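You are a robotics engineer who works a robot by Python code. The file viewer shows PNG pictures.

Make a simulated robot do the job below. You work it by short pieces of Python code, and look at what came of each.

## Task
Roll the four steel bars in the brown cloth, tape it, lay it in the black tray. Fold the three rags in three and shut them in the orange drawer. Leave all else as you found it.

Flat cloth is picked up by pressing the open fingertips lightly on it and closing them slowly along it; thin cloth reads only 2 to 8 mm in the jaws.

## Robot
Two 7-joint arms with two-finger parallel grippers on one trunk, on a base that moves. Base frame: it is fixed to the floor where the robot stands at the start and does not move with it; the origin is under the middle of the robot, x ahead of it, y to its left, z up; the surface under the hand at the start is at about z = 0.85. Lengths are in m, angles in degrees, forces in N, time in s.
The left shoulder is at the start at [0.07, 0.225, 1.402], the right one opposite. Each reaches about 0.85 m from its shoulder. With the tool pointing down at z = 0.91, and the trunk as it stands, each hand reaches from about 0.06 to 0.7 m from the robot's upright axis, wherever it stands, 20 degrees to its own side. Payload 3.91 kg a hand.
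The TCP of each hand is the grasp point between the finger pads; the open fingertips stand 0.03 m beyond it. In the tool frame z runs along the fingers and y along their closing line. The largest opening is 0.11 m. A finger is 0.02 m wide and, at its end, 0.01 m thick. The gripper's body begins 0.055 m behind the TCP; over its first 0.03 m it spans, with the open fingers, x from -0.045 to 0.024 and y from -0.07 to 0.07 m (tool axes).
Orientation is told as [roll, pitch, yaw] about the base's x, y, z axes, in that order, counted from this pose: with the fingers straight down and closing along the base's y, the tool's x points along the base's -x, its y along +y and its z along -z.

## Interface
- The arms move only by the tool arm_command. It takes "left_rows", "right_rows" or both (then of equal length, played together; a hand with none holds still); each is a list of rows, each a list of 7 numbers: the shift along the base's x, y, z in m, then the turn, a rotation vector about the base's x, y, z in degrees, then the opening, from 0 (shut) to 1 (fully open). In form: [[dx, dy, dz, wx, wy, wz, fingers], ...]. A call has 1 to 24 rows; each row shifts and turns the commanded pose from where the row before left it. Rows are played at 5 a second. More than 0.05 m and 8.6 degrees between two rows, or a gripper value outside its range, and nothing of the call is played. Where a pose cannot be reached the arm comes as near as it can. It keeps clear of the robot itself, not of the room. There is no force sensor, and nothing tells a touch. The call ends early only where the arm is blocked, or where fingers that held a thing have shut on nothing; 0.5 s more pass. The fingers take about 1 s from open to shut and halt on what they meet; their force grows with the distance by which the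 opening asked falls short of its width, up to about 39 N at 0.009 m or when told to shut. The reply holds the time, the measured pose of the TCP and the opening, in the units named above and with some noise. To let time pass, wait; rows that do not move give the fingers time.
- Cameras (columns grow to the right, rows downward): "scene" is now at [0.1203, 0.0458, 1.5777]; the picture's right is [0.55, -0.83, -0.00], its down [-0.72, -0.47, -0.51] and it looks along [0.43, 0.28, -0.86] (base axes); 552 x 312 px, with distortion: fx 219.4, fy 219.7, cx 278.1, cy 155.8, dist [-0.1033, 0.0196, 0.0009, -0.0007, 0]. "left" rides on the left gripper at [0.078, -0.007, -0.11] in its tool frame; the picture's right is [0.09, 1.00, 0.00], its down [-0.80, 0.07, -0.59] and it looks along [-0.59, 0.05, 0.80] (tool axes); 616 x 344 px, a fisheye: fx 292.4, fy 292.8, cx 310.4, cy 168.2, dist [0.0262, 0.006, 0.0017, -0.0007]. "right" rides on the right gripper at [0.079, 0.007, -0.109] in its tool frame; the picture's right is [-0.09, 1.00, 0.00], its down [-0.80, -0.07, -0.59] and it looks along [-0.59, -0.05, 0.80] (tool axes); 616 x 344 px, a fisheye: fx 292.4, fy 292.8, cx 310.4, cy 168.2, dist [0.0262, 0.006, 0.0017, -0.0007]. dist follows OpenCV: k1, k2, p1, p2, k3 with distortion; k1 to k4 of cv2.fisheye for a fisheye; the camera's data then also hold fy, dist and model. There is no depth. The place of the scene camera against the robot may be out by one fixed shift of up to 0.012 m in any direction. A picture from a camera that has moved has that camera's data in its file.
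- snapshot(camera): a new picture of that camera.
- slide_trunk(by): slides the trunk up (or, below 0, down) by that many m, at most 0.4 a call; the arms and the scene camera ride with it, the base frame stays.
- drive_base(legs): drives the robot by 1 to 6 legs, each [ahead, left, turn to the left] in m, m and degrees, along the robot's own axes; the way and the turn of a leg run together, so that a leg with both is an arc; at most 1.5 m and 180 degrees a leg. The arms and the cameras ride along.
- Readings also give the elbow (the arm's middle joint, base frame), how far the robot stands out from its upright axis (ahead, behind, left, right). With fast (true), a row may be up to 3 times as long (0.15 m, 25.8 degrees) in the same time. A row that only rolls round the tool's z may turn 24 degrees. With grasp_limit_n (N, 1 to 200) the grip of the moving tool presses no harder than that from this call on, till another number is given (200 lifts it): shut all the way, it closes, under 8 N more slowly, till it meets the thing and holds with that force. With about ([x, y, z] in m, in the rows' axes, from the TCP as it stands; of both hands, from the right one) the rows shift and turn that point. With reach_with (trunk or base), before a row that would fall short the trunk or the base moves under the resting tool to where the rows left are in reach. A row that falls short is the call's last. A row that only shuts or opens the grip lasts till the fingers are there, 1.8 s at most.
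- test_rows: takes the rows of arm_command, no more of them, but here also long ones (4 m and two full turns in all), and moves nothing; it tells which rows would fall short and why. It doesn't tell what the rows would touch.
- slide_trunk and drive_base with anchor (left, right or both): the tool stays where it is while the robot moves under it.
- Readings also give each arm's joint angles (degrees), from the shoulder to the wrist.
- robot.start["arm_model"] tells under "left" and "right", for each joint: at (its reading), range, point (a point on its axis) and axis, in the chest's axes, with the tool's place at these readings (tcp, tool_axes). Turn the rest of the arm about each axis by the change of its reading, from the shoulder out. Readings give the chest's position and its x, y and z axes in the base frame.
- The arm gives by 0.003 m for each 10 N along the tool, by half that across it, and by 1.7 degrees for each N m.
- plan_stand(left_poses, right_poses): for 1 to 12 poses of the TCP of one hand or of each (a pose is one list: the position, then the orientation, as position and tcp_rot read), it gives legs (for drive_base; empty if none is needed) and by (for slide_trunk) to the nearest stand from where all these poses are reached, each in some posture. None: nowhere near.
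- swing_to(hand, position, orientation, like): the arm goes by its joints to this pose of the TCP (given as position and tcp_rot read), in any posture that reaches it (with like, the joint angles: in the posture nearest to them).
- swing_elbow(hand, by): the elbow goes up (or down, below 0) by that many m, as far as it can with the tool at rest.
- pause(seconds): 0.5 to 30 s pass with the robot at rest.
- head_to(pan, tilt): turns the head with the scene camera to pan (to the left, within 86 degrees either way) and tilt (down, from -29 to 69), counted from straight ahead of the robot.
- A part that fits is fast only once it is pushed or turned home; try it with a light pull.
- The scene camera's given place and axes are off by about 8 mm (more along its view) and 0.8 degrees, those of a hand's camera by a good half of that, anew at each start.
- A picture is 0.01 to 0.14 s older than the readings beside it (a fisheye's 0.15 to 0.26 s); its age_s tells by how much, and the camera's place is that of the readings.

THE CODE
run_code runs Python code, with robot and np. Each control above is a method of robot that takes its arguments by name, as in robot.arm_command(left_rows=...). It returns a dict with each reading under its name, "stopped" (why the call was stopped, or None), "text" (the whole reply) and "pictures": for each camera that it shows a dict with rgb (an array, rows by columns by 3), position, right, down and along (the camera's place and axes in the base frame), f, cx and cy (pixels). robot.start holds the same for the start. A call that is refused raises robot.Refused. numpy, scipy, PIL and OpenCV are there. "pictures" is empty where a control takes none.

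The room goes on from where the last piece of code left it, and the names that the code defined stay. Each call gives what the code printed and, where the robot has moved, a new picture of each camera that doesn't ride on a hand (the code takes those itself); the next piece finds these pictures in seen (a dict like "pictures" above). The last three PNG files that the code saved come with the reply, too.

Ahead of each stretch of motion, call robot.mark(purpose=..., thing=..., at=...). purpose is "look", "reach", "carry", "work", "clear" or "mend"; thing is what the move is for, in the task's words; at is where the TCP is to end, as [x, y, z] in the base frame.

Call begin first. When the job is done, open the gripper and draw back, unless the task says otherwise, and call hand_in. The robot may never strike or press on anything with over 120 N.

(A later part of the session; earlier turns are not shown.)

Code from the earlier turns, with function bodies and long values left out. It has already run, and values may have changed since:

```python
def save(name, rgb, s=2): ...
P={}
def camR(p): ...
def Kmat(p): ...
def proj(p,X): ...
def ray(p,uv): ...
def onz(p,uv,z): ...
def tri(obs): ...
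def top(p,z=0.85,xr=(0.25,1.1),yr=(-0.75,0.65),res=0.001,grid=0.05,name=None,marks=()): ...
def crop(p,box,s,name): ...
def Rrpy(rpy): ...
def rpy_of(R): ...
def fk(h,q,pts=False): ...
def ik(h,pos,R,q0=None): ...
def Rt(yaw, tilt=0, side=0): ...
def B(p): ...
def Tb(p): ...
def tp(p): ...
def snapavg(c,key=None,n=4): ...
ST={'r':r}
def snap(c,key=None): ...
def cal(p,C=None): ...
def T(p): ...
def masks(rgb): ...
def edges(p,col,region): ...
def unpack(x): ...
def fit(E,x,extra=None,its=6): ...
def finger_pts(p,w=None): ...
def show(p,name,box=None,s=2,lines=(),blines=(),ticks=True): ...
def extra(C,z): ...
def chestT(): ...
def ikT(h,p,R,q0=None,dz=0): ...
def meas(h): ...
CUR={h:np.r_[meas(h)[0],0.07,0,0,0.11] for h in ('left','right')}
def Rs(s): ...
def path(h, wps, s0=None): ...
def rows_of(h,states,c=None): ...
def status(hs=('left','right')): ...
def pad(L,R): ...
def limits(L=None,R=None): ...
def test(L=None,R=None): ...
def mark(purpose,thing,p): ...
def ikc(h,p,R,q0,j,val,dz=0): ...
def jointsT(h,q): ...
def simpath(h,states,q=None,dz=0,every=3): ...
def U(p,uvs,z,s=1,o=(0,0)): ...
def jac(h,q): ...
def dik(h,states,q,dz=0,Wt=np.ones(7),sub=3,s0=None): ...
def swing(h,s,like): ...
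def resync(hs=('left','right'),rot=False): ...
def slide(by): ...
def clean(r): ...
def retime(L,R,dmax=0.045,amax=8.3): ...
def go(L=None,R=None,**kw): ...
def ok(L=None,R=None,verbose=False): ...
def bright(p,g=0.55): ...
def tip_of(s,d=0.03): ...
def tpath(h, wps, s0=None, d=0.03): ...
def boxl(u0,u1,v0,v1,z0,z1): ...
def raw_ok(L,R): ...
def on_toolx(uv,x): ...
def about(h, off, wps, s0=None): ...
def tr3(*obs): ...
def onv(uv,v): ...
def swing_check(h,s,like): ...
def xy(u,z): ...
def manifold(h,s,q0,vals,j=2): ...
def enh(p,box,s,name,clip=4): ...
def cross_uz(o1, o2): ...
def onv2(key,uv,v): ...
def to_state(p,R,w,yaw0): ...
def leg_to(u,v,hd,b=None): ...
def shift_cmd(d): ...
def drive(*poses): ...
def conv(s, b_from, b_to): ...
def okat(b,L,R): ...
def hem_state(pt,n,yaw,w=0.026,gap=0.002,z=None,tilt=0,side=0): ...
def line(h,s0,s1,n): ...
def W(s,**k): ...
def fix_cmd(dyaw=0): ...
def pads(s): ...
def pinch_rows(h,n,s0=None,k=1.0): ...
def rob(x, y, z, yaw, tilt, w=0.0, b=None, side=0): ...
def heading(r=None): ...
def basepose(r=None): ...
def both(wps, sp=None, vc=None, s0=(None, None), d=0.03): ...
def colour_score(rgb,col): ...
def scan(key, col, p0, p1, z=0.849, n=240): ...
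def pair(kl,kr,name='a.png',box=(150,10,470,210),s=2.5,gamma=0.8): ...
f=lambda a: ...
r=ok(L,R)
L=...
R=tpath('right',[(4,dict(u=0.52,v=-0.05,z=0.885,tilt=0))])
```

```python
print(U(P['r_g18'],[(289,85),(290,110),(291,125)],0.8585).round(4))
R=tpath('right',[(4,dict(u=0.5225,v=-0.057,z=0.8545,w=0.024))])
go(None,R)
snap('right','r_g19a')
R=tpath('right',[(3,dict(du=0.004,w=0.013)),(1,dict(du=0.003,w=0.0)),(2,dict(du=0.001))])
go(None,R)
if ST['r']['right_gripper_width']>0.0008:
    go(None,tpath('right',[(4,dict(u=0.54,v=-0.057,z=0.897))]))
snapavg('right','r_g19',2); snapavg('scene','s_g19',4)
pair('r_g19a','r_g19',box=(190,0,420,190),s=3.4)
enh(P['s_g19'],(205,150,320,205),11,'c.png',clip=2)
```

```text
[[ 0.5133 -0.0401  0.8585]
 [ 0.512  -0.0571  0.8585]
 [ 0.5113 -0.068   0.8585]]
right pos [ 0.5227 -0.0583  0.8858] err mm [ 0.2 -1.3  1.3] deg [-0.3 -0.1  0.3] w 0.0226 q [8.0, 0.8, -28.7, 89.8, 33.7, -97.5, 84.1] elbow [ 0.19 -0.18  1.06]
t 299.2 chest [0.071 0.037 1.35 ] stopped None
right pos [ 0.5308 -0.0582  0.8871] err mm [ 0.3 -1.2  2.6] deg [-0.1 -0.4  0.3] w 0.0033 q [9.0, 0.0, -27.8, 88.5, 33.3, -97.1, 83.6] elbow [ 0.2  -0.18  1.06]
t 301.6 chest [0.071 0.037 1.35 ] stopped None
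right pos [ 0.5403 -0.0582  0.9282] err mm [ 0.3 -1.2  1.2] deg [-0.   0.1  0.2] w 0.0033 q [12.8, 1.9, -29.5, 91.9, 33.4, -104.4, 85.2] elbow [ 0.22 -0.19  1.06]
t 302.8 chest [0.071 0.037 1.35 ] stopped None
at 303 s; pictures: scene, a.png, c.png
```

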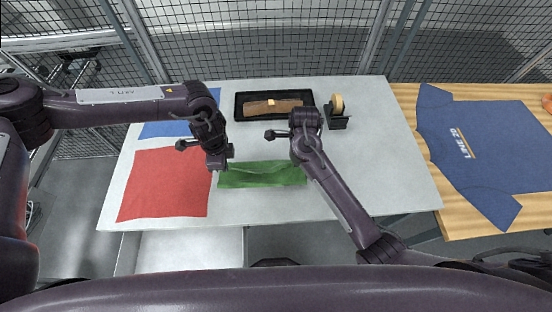

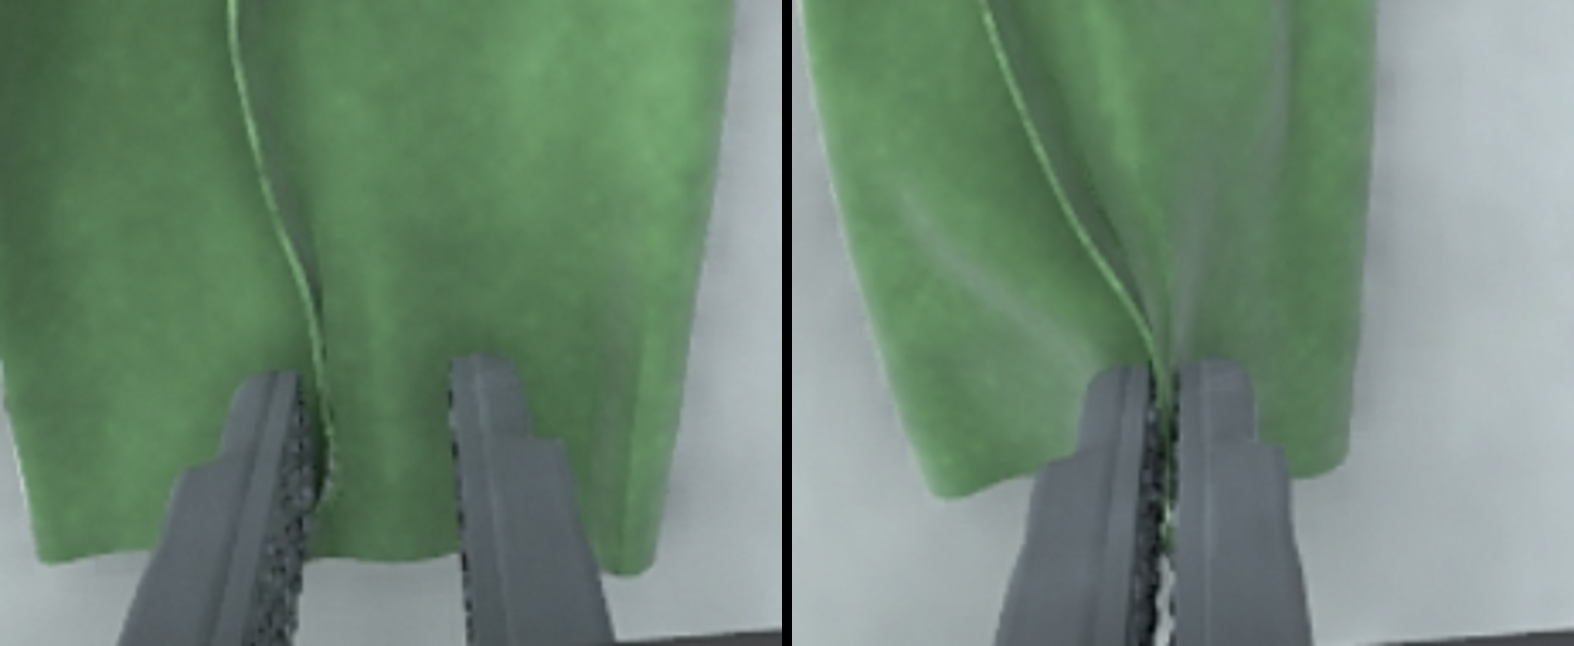

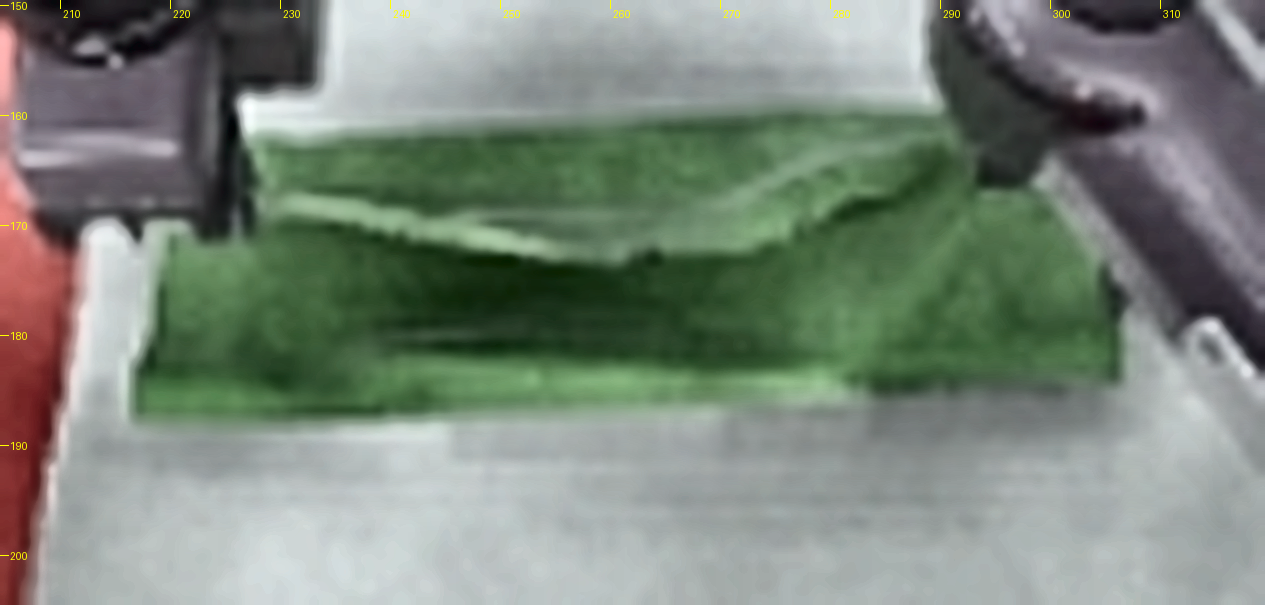

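```python
status()
snapavg('scene','s_h0',4); snapavg('left','l_h0',3); snapavg('right','r_h0',3)
print(CUR)
import inspect
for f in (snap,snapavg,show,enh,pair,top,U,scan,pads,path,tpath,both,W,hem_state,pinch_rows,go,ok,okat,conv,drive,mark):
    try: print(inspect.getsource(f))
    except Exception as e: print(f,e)
pair('l_h0','r_h0','a.png',(0,0,616,344),1.5)
enh(P['s_h0'],(120,60,440,312),4,'b.png',2.0)
```

```text
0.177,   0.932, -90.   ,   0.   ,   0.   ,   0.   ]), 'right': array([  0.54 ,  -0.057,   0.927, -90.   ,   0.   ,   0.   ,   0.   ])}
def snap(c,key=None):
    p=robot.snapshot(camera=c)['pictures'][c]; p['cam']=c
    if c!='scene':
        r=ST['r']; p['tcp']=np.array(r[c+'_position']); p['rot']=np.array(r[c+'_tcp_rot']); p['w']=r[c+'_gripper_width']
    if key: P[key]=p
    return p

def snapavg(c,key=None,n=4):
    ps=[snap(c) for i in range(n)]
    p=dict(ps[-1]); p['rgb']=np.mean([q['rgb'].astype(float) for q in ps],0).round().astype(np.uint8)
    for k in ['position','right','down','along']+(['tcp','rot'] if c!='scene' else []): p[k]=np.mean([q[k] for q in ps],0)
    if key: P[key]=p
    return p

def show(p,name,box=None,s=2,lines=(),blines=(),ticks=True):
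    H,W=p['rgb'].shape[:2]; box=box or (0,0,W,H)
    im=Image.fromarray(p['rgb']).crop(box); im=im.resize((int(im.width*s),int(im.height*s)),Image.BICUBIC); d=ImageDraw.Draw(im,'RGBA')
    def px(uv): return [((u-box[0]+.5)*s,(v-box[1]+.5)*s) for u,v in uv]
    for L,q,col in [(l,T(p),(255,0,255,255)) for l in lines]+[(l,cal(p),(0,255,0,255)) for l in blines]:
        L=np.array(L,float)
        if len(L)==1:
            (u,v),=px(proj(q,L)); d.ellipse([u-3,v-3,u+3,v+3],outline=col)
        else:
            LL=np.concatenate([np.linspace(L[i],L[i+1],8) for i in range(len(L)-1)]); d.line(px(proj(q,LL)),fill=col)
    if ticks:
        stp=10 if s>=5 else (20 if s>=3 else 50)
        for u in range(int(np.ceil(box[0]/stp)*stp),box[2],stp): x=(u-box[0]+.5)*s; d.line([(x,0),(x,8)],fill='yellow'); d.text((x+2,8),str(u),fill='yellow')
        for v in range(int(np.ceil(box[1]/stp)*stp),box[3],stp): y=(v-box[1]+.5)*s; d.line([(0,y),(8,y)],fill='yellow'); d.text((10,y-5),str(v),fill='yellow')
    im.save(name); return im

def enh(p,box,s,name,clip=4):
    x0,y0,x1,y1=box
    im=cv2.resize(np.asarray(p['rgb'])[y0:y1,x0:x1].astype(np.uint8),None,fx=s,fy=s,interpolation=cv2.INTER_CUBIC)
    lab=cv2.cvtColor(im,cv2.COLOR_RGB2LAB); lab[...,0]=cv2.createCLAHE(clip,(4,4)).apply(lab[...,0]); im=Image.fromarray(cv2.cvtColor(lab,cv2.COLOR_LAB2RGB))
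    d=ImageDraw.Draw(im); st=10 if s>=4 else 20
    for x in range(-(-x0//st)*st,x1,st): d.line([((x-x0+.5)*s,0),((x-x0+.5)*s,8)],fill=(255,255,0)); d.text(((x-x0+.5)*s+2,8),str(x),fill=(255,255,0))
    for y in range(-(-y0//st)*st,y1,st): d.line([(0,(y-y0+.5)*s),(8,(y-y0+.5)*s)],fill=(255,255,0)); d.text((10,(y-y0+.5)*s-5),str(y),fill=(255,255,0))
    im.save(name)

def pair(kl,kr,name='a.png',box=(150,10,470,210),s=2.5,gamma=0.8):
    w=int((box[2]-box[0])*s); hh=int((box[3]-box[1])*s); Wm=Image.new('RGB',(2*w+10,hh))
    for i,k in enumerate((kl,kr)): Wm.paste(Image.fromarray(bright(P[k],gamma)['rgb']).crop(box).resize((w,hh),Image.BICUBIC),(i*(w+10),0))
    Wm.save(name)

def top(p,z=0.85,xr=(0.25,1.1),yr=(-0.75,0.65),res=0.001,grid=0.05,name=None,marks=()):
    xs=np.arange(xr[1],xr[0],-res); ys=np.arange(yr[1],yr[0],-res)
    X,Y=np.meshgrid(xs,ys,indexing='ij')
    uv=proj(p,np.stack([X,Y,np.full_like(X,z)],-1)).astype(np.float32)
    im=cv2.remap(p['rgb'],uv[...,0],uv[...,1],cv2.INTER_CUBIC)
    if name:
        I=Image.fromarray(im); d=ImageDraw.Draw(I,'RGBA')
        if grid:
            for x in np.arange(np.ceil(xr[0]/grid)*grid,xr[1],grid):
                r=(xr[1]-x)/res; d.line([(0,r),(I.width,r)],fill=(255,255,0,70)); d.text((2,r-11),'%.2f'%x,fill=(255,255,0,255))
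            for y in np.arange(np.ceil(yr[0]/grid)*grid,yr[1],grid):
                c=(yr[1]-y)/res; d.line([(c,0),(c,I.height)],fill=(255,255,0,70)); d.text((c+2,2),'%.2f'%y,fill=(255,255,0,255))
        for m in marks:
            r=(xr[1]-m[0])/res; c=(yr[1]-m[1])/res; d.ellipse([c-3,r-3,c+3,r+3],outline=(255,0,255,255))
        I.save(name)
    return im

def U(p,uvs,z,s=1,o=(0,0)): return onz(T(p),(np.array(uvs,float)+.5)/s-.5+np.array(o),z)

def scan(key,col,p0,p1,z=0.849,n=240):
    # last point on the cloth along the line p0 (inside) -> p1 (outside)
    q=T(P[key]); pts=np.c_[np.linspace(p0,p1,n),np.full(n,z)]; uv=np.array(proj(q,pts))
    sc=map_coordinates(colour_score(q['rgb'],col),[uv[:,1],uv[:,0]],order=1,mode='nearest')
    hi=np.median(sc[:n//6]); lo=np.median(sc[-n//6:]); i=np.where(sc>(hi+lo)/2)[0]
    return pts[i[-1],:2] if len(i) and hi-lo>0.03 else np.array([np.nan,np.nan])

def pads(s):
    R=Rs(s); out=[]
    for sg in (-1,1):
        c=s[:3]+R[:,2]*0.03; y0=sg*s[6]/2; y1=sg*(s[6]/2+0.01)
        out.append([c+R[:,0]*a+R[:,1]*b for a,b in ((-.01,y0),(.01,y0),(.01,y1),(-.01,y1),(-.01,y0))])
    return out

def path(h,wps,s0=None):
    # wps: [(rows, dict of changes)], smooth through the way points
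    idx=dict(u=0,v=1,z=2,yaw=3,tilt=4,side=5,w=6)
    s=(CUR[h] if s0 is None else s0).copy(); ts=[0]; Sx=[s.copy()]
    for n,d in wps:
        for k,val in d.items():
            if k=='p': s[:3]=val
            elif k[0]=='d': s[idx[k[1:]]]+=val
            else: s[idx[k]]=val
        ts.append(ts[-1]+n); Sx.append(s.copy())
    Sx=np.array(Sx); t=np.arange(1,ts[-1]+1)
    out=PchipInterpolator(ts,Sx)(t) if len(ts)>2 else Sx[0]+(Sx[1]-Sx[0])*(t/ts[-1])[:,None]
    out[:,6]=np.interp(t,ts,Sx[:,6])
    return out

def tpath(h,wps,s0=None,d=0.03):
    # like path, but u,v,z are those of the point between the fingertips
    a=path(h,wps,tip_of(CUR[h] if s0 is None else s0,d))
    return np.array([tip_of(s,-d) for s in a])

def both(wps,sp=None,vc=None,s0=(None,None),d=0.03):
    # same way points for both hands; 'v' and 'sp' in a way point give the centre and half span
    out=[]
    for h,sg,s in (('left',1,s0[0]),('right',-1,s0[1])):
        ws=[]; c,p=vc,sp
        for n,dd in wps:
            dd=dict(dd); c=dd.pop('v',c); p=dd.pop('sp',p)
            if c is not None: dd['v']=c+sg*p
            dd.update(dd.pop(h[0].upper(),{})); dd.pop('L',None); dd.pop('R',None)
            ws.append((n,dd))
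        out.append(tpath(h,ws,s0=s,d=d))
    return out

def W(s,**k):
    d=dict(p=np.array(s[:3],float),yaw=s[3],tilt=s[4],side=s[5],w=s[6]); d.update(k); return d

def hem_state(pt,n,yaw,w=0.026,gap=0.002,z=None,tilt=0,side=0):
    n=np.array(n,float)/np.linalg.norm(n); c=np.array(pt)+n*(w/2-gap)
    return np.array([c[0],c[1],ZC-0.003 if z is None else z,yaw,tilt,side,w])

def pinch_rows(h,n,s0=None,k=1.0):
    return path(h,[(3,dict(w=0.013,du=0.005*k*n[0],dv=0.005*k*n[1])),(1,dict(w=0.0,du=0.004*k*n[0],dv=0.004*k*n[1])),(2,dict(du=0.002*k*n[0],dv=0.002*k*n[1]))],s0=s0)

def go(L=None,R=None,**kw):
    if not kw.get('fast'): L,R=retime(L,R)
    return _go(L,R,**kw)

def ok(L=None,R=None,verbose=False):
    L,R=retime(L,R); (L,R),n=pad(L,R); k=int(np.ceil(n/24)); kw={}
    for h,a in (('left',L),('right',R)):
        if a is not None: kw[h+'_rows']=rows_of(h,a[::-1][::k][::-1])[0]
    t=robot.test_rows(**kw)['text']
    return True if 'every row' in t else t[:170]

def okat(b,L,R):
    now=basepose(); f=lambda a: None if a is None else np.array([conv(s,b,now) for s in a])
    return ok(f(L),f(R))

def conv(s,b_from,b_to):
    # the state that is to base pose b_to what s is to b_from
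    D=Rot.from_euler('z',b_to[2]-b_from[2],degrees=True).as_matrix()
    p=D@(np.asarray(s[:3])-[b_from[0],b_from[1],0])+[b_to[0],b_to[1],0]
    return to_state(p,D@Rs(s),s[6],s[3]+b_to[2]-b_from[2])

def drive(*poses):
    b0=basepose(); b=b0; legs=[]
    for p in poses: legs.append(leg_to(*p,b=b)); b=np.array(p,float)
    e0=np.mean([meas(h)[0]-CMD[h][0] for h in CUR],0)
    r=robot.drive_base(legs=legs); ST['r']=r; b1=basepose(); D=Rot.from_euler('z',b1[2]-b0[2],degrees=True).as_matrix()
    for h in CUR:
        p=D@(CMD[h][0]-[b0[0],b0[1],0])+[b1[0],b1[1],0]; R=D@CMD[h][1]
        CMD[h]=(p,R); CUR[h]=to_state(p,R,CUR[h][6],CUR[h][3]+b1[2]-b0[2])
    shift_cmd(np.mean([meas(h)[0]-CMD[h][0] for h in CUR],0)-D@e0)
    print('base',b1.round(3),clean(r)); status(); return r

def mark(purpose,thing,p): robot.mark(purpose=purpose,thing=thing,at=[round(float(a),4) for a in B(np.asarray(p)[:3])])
at 303 s; pictures: a.png, b.png
```

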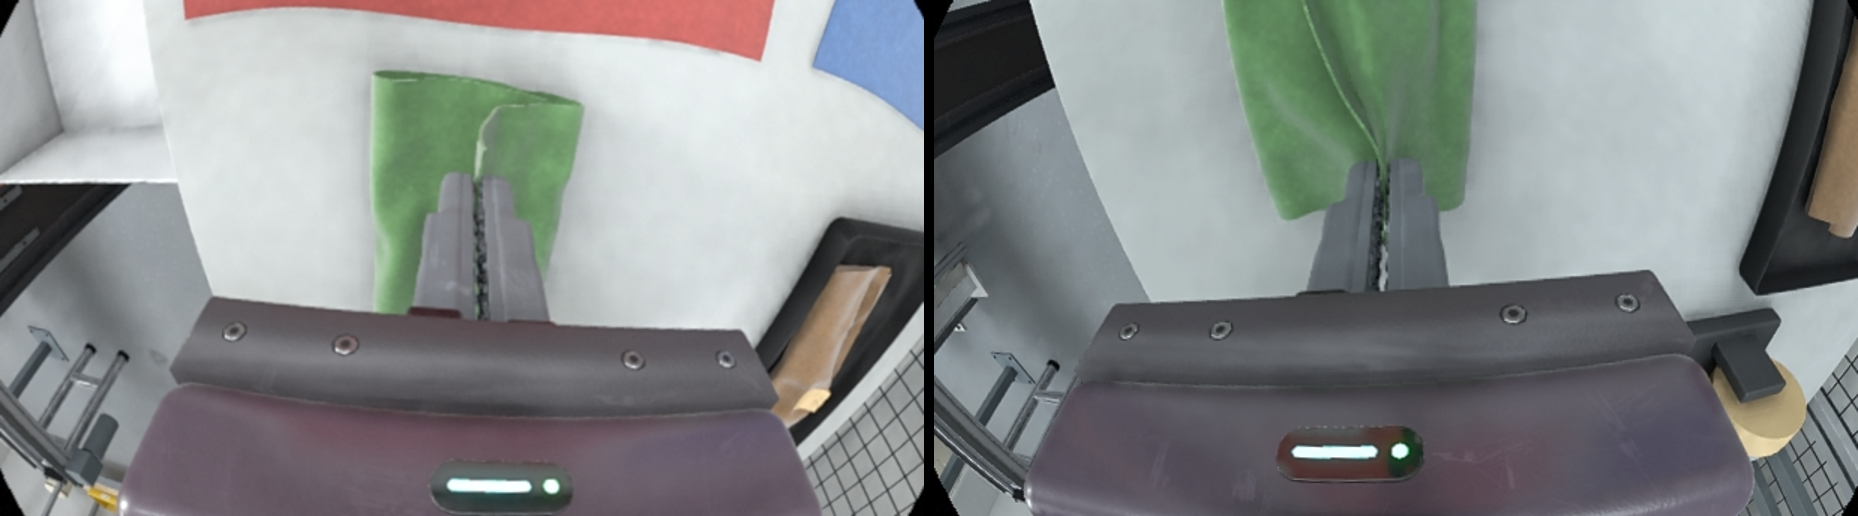

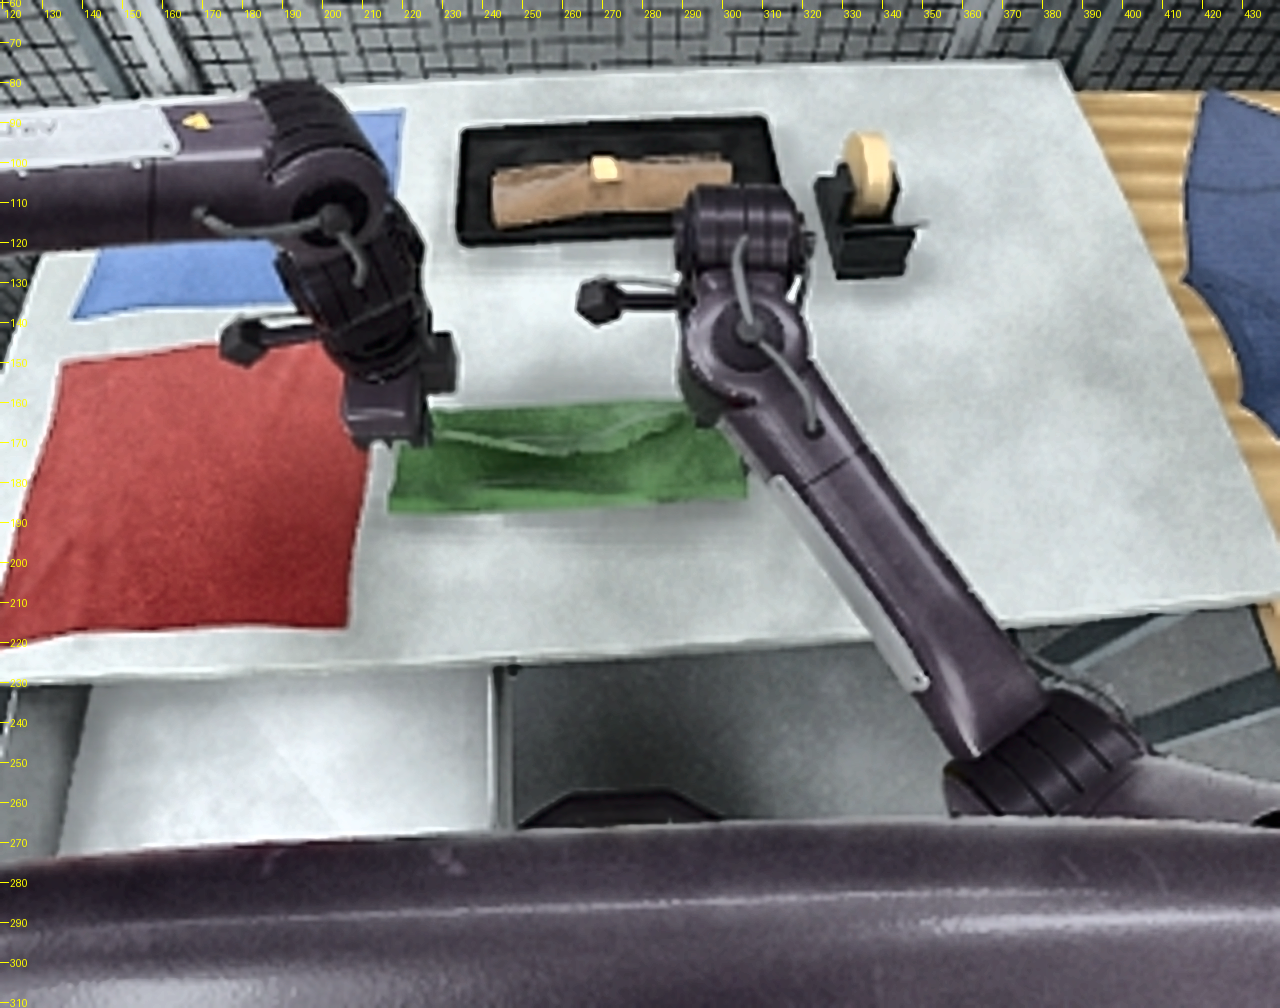

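```python
enh(P['r_h0'],(170,0,400,170),7,'a.png',3.0)
enh(P['l_h0'],(220,20,420,210),6,'b.png',3.0)
enh(P['s_h0'],(205,140,320,200),14,'c.png',2.0)
print(ST['r']['left_gripper_width'],ST['r']['right_gripper_width'])
import linecache
ks=sorted([k for k in linecache.cache if k.startswith('code')],key=lambda k:int(''.join(c for c in k if c.isdigit()) or 0))
print(ks[-5:])
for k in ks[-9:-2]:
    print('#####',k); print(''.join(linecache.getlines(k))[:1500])
```

```text
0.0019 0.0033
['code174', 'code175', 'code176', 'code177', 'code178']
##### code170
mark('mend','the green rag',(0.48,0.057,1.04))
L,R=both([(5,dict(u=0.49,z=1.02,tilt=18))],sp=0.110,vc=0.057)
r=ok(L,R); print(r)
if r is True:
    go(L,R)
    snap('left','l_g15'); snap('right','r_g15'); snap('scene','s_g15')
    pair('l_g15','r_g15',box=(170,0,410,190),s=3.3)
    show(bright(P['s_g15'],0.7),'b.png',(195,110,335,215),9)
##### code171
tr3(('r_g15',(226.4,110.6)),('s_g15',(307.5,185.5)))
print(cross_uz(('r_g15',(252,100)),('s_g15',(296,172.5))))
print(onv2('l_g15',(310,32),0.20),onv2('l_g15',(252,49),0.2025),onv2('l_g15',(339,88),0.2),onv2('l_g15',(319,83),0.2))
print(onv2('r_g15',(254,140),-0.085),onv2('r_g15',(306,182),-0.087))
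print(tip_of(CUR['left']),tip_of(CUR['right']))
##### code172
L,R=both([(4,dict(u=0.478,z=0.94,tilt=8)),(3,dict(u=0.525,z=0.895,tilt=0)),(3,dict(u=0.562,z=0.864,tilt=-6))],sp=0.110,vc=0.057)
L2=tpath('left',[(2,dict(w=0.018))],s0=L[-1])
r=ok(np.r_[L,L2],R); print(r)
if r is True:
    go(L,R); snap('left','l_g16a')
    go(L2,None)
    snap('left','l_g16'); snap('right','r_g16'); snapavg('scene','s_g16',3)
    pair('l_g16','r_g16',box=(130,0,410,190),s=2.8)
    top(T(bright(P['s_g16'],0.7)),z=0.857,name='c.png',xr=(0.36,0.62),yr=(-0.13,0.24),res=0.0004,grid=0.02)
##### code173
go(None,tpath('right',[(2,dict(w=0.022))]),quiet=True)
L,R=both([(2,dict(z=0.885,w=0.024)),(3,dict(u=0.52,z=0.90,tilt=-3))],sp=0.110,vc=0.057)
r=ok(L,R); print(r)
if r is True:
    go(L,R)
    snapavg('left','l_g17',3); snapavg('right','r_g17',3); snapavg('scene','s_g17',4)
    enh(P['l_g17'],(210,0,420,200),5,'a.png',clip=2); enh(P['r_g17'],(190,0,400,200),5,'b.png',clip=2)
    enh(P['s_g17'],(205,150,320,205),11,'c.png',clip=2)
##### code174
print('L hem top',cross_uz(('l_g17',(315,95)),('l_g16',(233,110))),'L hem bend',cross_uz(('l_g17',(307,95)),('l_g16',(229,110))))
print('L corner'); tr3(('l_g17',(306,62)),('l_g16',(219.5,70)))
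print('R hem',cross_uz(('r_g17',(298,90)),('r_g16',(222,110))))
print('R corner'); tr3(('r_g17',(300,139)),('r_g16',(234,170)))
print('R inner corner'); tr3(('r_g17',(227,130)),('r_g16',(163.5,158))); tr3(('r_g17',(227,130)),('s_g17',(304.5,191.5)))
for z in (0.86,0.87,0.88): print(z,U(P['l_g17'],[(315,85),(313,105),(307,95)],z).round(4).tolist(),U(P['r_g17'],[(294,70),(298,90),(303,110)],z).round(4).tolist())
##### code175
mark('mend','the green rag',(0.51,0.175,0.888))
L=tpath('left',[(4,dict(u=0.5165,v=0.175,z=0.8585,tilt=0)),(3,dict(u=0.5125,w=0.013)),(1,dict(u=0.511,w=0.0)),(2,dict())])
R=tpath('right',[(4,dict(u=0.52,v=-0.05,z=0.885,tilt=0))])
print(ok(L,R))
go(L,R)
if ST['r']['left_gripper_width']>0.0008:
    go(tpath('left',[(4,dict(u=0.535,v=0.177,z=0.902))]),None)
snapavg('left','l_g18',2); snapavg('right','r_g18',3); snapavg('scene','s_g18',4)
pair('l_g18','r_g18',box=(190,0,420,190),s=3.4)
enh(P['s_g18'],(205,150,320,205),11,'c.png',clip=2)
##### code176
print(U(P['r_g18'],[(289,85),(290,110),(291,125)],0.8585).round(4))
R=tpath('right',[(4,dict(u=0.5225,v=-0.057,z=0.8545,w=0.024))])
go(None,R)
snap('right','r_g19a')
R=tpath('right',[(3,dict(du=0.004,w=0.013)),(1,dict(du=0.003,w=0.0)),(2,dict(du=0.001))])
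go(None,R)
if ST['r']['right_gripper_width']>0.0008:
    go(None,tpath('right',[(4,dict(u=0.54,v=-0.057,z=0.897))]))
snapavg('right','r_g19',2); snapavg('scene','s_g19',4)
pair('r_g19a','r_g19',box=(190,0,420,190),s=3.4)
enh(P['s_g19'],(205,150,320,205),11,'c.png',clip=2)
at 303 s; pictures: a.png, b.png, c.png
```

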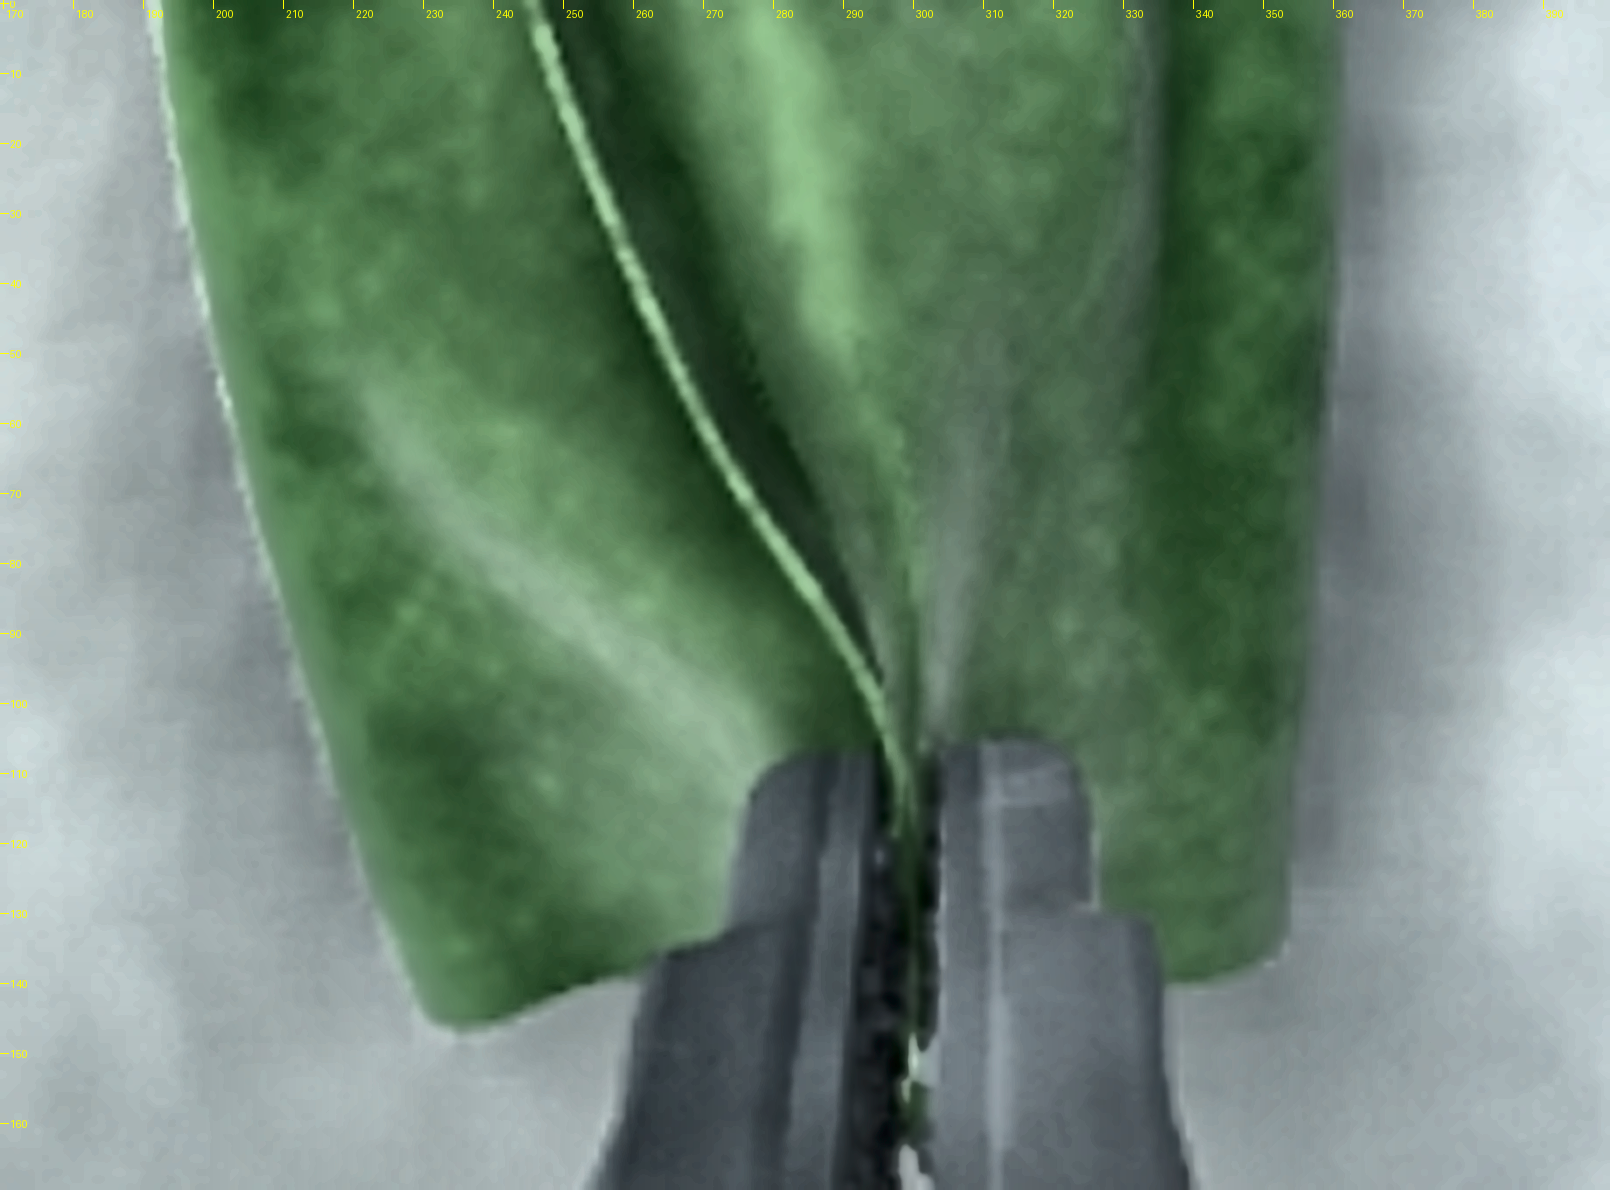

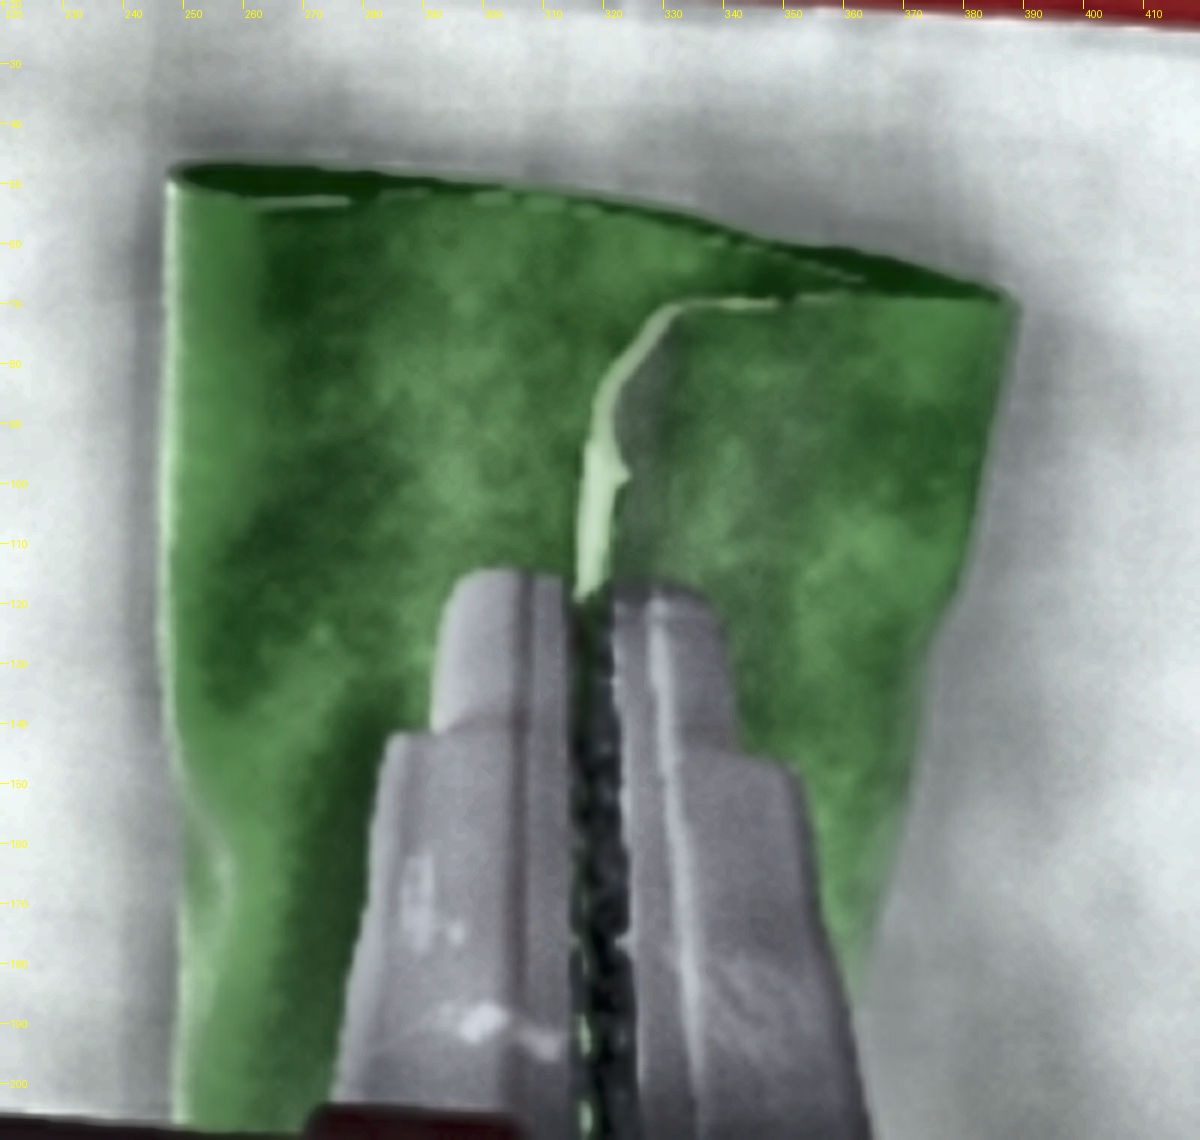

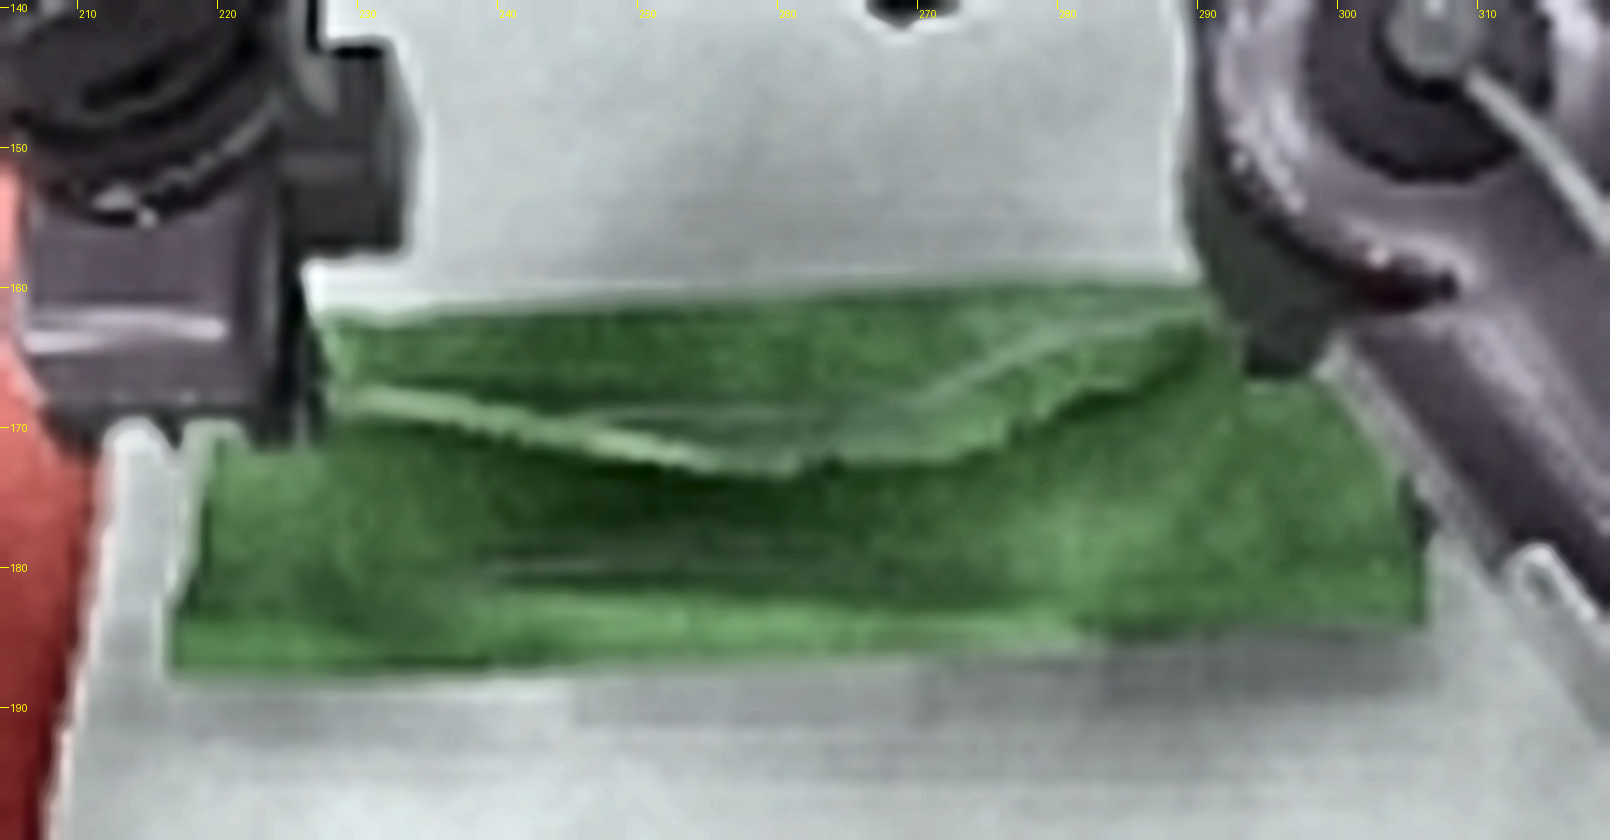

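```python
S3=(0.06,0.36,0)
def vstate(h,u,v,z,tilt,w=0,yaw=-90): return tip_of(np.array([u,v,z,yaw,tilt,0,w]),-0.03)
def vtest(b,wps,vc,sp,dz=0,pre=None,hs=('left','right')):
    # test a path for a later stand and trunk height, starting from the present pose through 'pre'
    now=basepose(); out={}
    for h,sg in (('left',1),('right',-1)):
        if h not in hs: out[h]=None; continue
        S=[]
        for (u,z,t) in wps:
            s=conv(vstate(h,u,vc+sg*sp,z,t),b,now); s[2]-=dz; S.append(s)
        out[h]=np.array(S)
    kw={h+'_rows':rows_of(h,a)[0] for h,a in out.items() if a is not None}
    t=robot.test_rows(**kw)['text']
    return True if 'every row' in t else t[:330]
for dz in (0,0.05,0.09):
    for vc in (0.33,):
        print(dz,vc,vtest(S3,[(0.49,0.95,5),(0.47,1.06,15),(0.33,1.04,15),(0.29,0.95,5),(0.26,0.88,0),(0.175,0.79,-5),(0.24,0.72,-14)],vc,0.11,dz))
        print(dz,vc,vtest(S3,[(0.49,0.95,5),(0.47,1.06,0),(0.33,1.04,-10),(0.29,0.95,-10),(0.26,0.88,-10),(0.175,0.79,-10),(0.24,0.72,-14)],vc,0.11,dz))
```

```text
0 0.33 left hand would fall short: row 3 (row 3: joint 4, 5 at its end (1 is at the shoulder); short by 0.019 m and 0.0 degrees; another posture of the arm reaches the last pose; with reach_with the robot looks for a place from which the rows are in reach)
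right hand would fall short: row 2, 3, 4, 5, 6, 7 (row 2: joint 6 at its end (1 
0 0.33 right hand would fall short: row 2, 3, 4 (row 2: joint 6 at its end (1 is at the shoulder); short by 0.081 m and 3.0 degrees; another posture of the arm reaches the last pose; with reach_with the robot looks for a place from which the rows are in reach)
0.05 0.33 right hand would fall short: row 3, 4, 5, 6, 7 (row 3: the arm would meet the robot's body; short by 0.043 m and 0.0 degrees; another posture of the arm reaches the last pose; with reach_with the robot looks for a place from which the rows are in reach)
0.05 0.33 right hand would fall short: row 2, 3, 4 (row 2: joint 6 at its end (1 is at the shoulder); short by 0.038 m and 2.0 degrees; another posture of the arm reaches the last pose; with reach_with the robot looks for a place from which the rows are in reach)
0.09 0.33 True
0.09 0.33 right hand would fall short: row 2, 3 (row 2: joint 6 at its end (1 is at the shoulder); short by 0.008 m and 0.0 degrees; another posture of the arm reaches the last pose; with reach_with the robot looks for a place from which the rows are in reach)
at 303 s; pictures: scene
```

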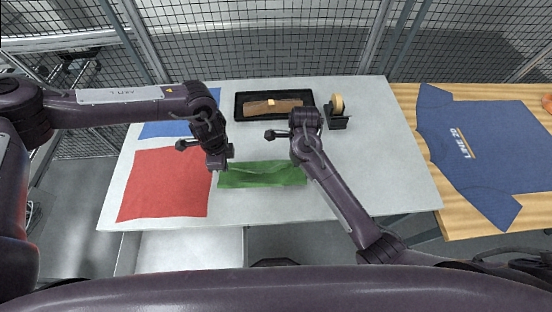

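```python
mark('mend','the green rag',(0.497,0.057,0.925))
L=tpath('left',[(2,dict(u=0.57,v=0.174,z=0.903)),(2,dict(u=0.603,v=0.172,z=0.886,tilt=-4)),(2,dict(w=0.02))])
R=tpath('right',[(4,dict(u=0.552,z=0.869,tilt=-3)),(2,dict(w=0.018))])
L2,R2=both([(2,dict(z=0.912,w=0.024)),(4,dict(u=0.497,z=0.895,tilt=5,w=0.026,v=0.059,sp=0.11))],s0=(L[-1],R[-1]))
r=ok(np.r_[L,L2],np.r_[R,R2]); print(r)
if r is True:
    go(np.r_[L,L2],np.r_[R,R2])
    snapavg('left','l_h1',3); snapavg('right','r_h1',3); snapavg('scene','s_h1',4)
    pair('l_h1','r_h1',box=(200,0,480,200),s=3.2)
    enh(P['s_h1'],(205,140,320,205),13,'c.png',2.0)
```

```text
True
left pos [0.4927 0.1683 0.9243] err mm [-1.6 -0.7 -0.6] deg [-0.2  0.1 -0.2] w 0.0259 q [85.3, 34.7, -115.8, 104.3, -61.0, -15.3, 67.8] elbow [0.39 0.41 1.32]
right pos [ 0.4937 -0.0528  0.9272] err mm [-0.7 -1.8  2.3] deg [-0.1 -0.1  0.3] w 0.0266 q [4.9, 8.3, -36.1, 103.9, 36.7, -100.9, 89.3] elbow [ 0.17 -0.22  1.05]
t 307.4 chest [0.07  0.037 1.349] stopped None
at 307 s; pictures: scene, a.png, c.png
```

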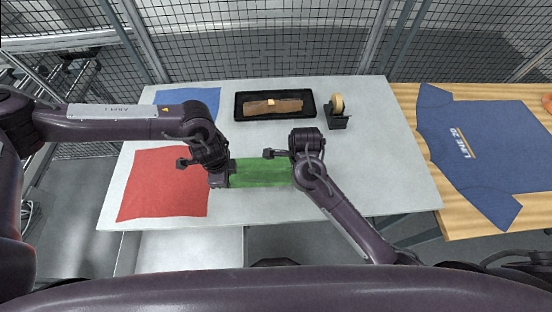

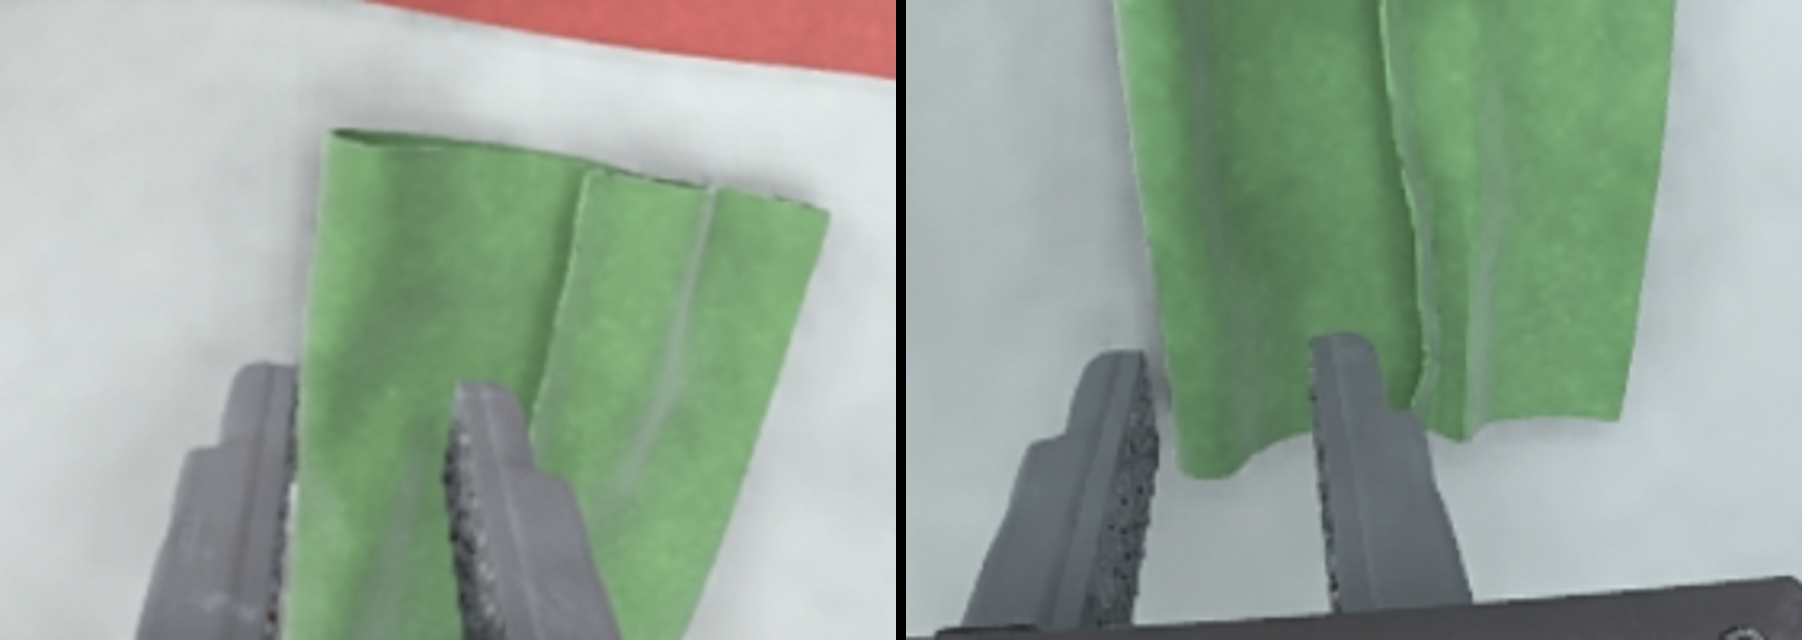

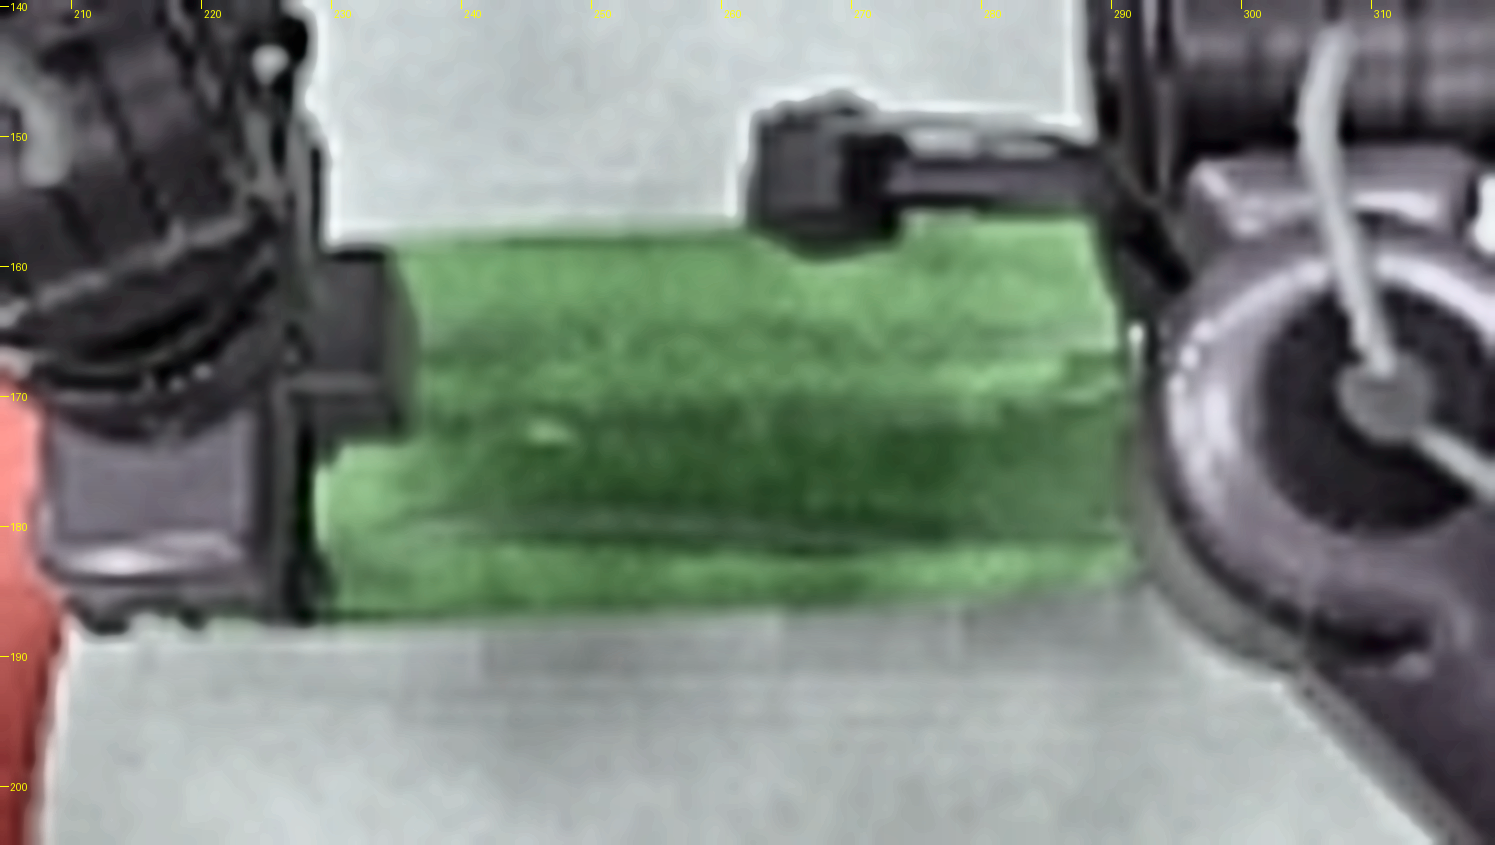

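```python
for k,vs in (('l_h1',(0.20,0.185,0.17)),('r_h1',(-0.01,-0.03,-0.05,-0.065))):
    for v in vs: print(k,v,scan(k,'green',(0.5,v),(0.474,v),z=0.854).round(4),scan(k,'green',(0.585,v),(0.64,v),z=0.853).round(4))
print(scan('l_h1','green',(0.51,0.19),(0.51,0.225),z=0.85),scan('r_h1','green',(0.502,-0.06),(0.502,-0.11),z=0.856),scan('r_h1','green',(0.59,-0.06),(0.59,-0.11),z=0.853))
print(U(P['l_h1'],[(383,54),(370,120),(422,58),(410,115)],0.857).round(4))
print(U(P['r_h1'],[(350,10),(362,100),(381,30),(378,110)],0.859).round(4))
sl=hem_state((0.487,0.169),(1,0),-90,tilt=5); sr=hem_state((0.487,-0.051),(1,0),-90,tilt=5)
top(T(bright(P['l_h1'],0.8)),z=0.854,name='a.png',xr=(0.46,0.63),yr=(0.12,0.24),res=0.0002,grid=0.01)
top(T(bright(P['r_h1'],0.8)),z=0.854,name='b.png',xr=(0.46,0.63),yr=(-0.11,0.02),res=0.0002,grid=0.01)
```

```text
l_h1 0.2 [0.4864 0.2   ] [0.5967 0.2   ]
l_h1 0.185 [0.4859 0.185 ] [0.596 0.185]
l_h1 0.17 [0.485 0.17 ] [0.596 0.17 ]
r_h1 -0.01 [ 0.4835 -0.01  ] [ 0.5963 -0.01  ]
r_h1 -0.03 [ 0.4836 -0.03  ] [ 0.5951 -0.03  ]
r_h1 -0.05 [ 0.484 -0.05 ] [ 0.5937 -0.05  ]
r_h1 -0.065 [ 0.4841 -0.065 ] [ 0.5931 -0.065 ]
[0.51     0.208159] [ 0.502      -0.08970711] [ 0.59      -0.0932636]
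[[0.537  0.2057 0.857 ]
 [0.537  0.1582 0.857 ]
 [0.5643 0.2067 0.857 ]
 [0.5662 0.1644 0.857 ]]
[[ 0.5337  0.0003  0.859 ]
 [ 0.5403 -0.0608  0.859 ]
 [ 0.5532 -0.0132  0.859 ]
 [ 0.552  -0.0695  0.859 ]]
at 307 s; pictures: a.png, b.png
```

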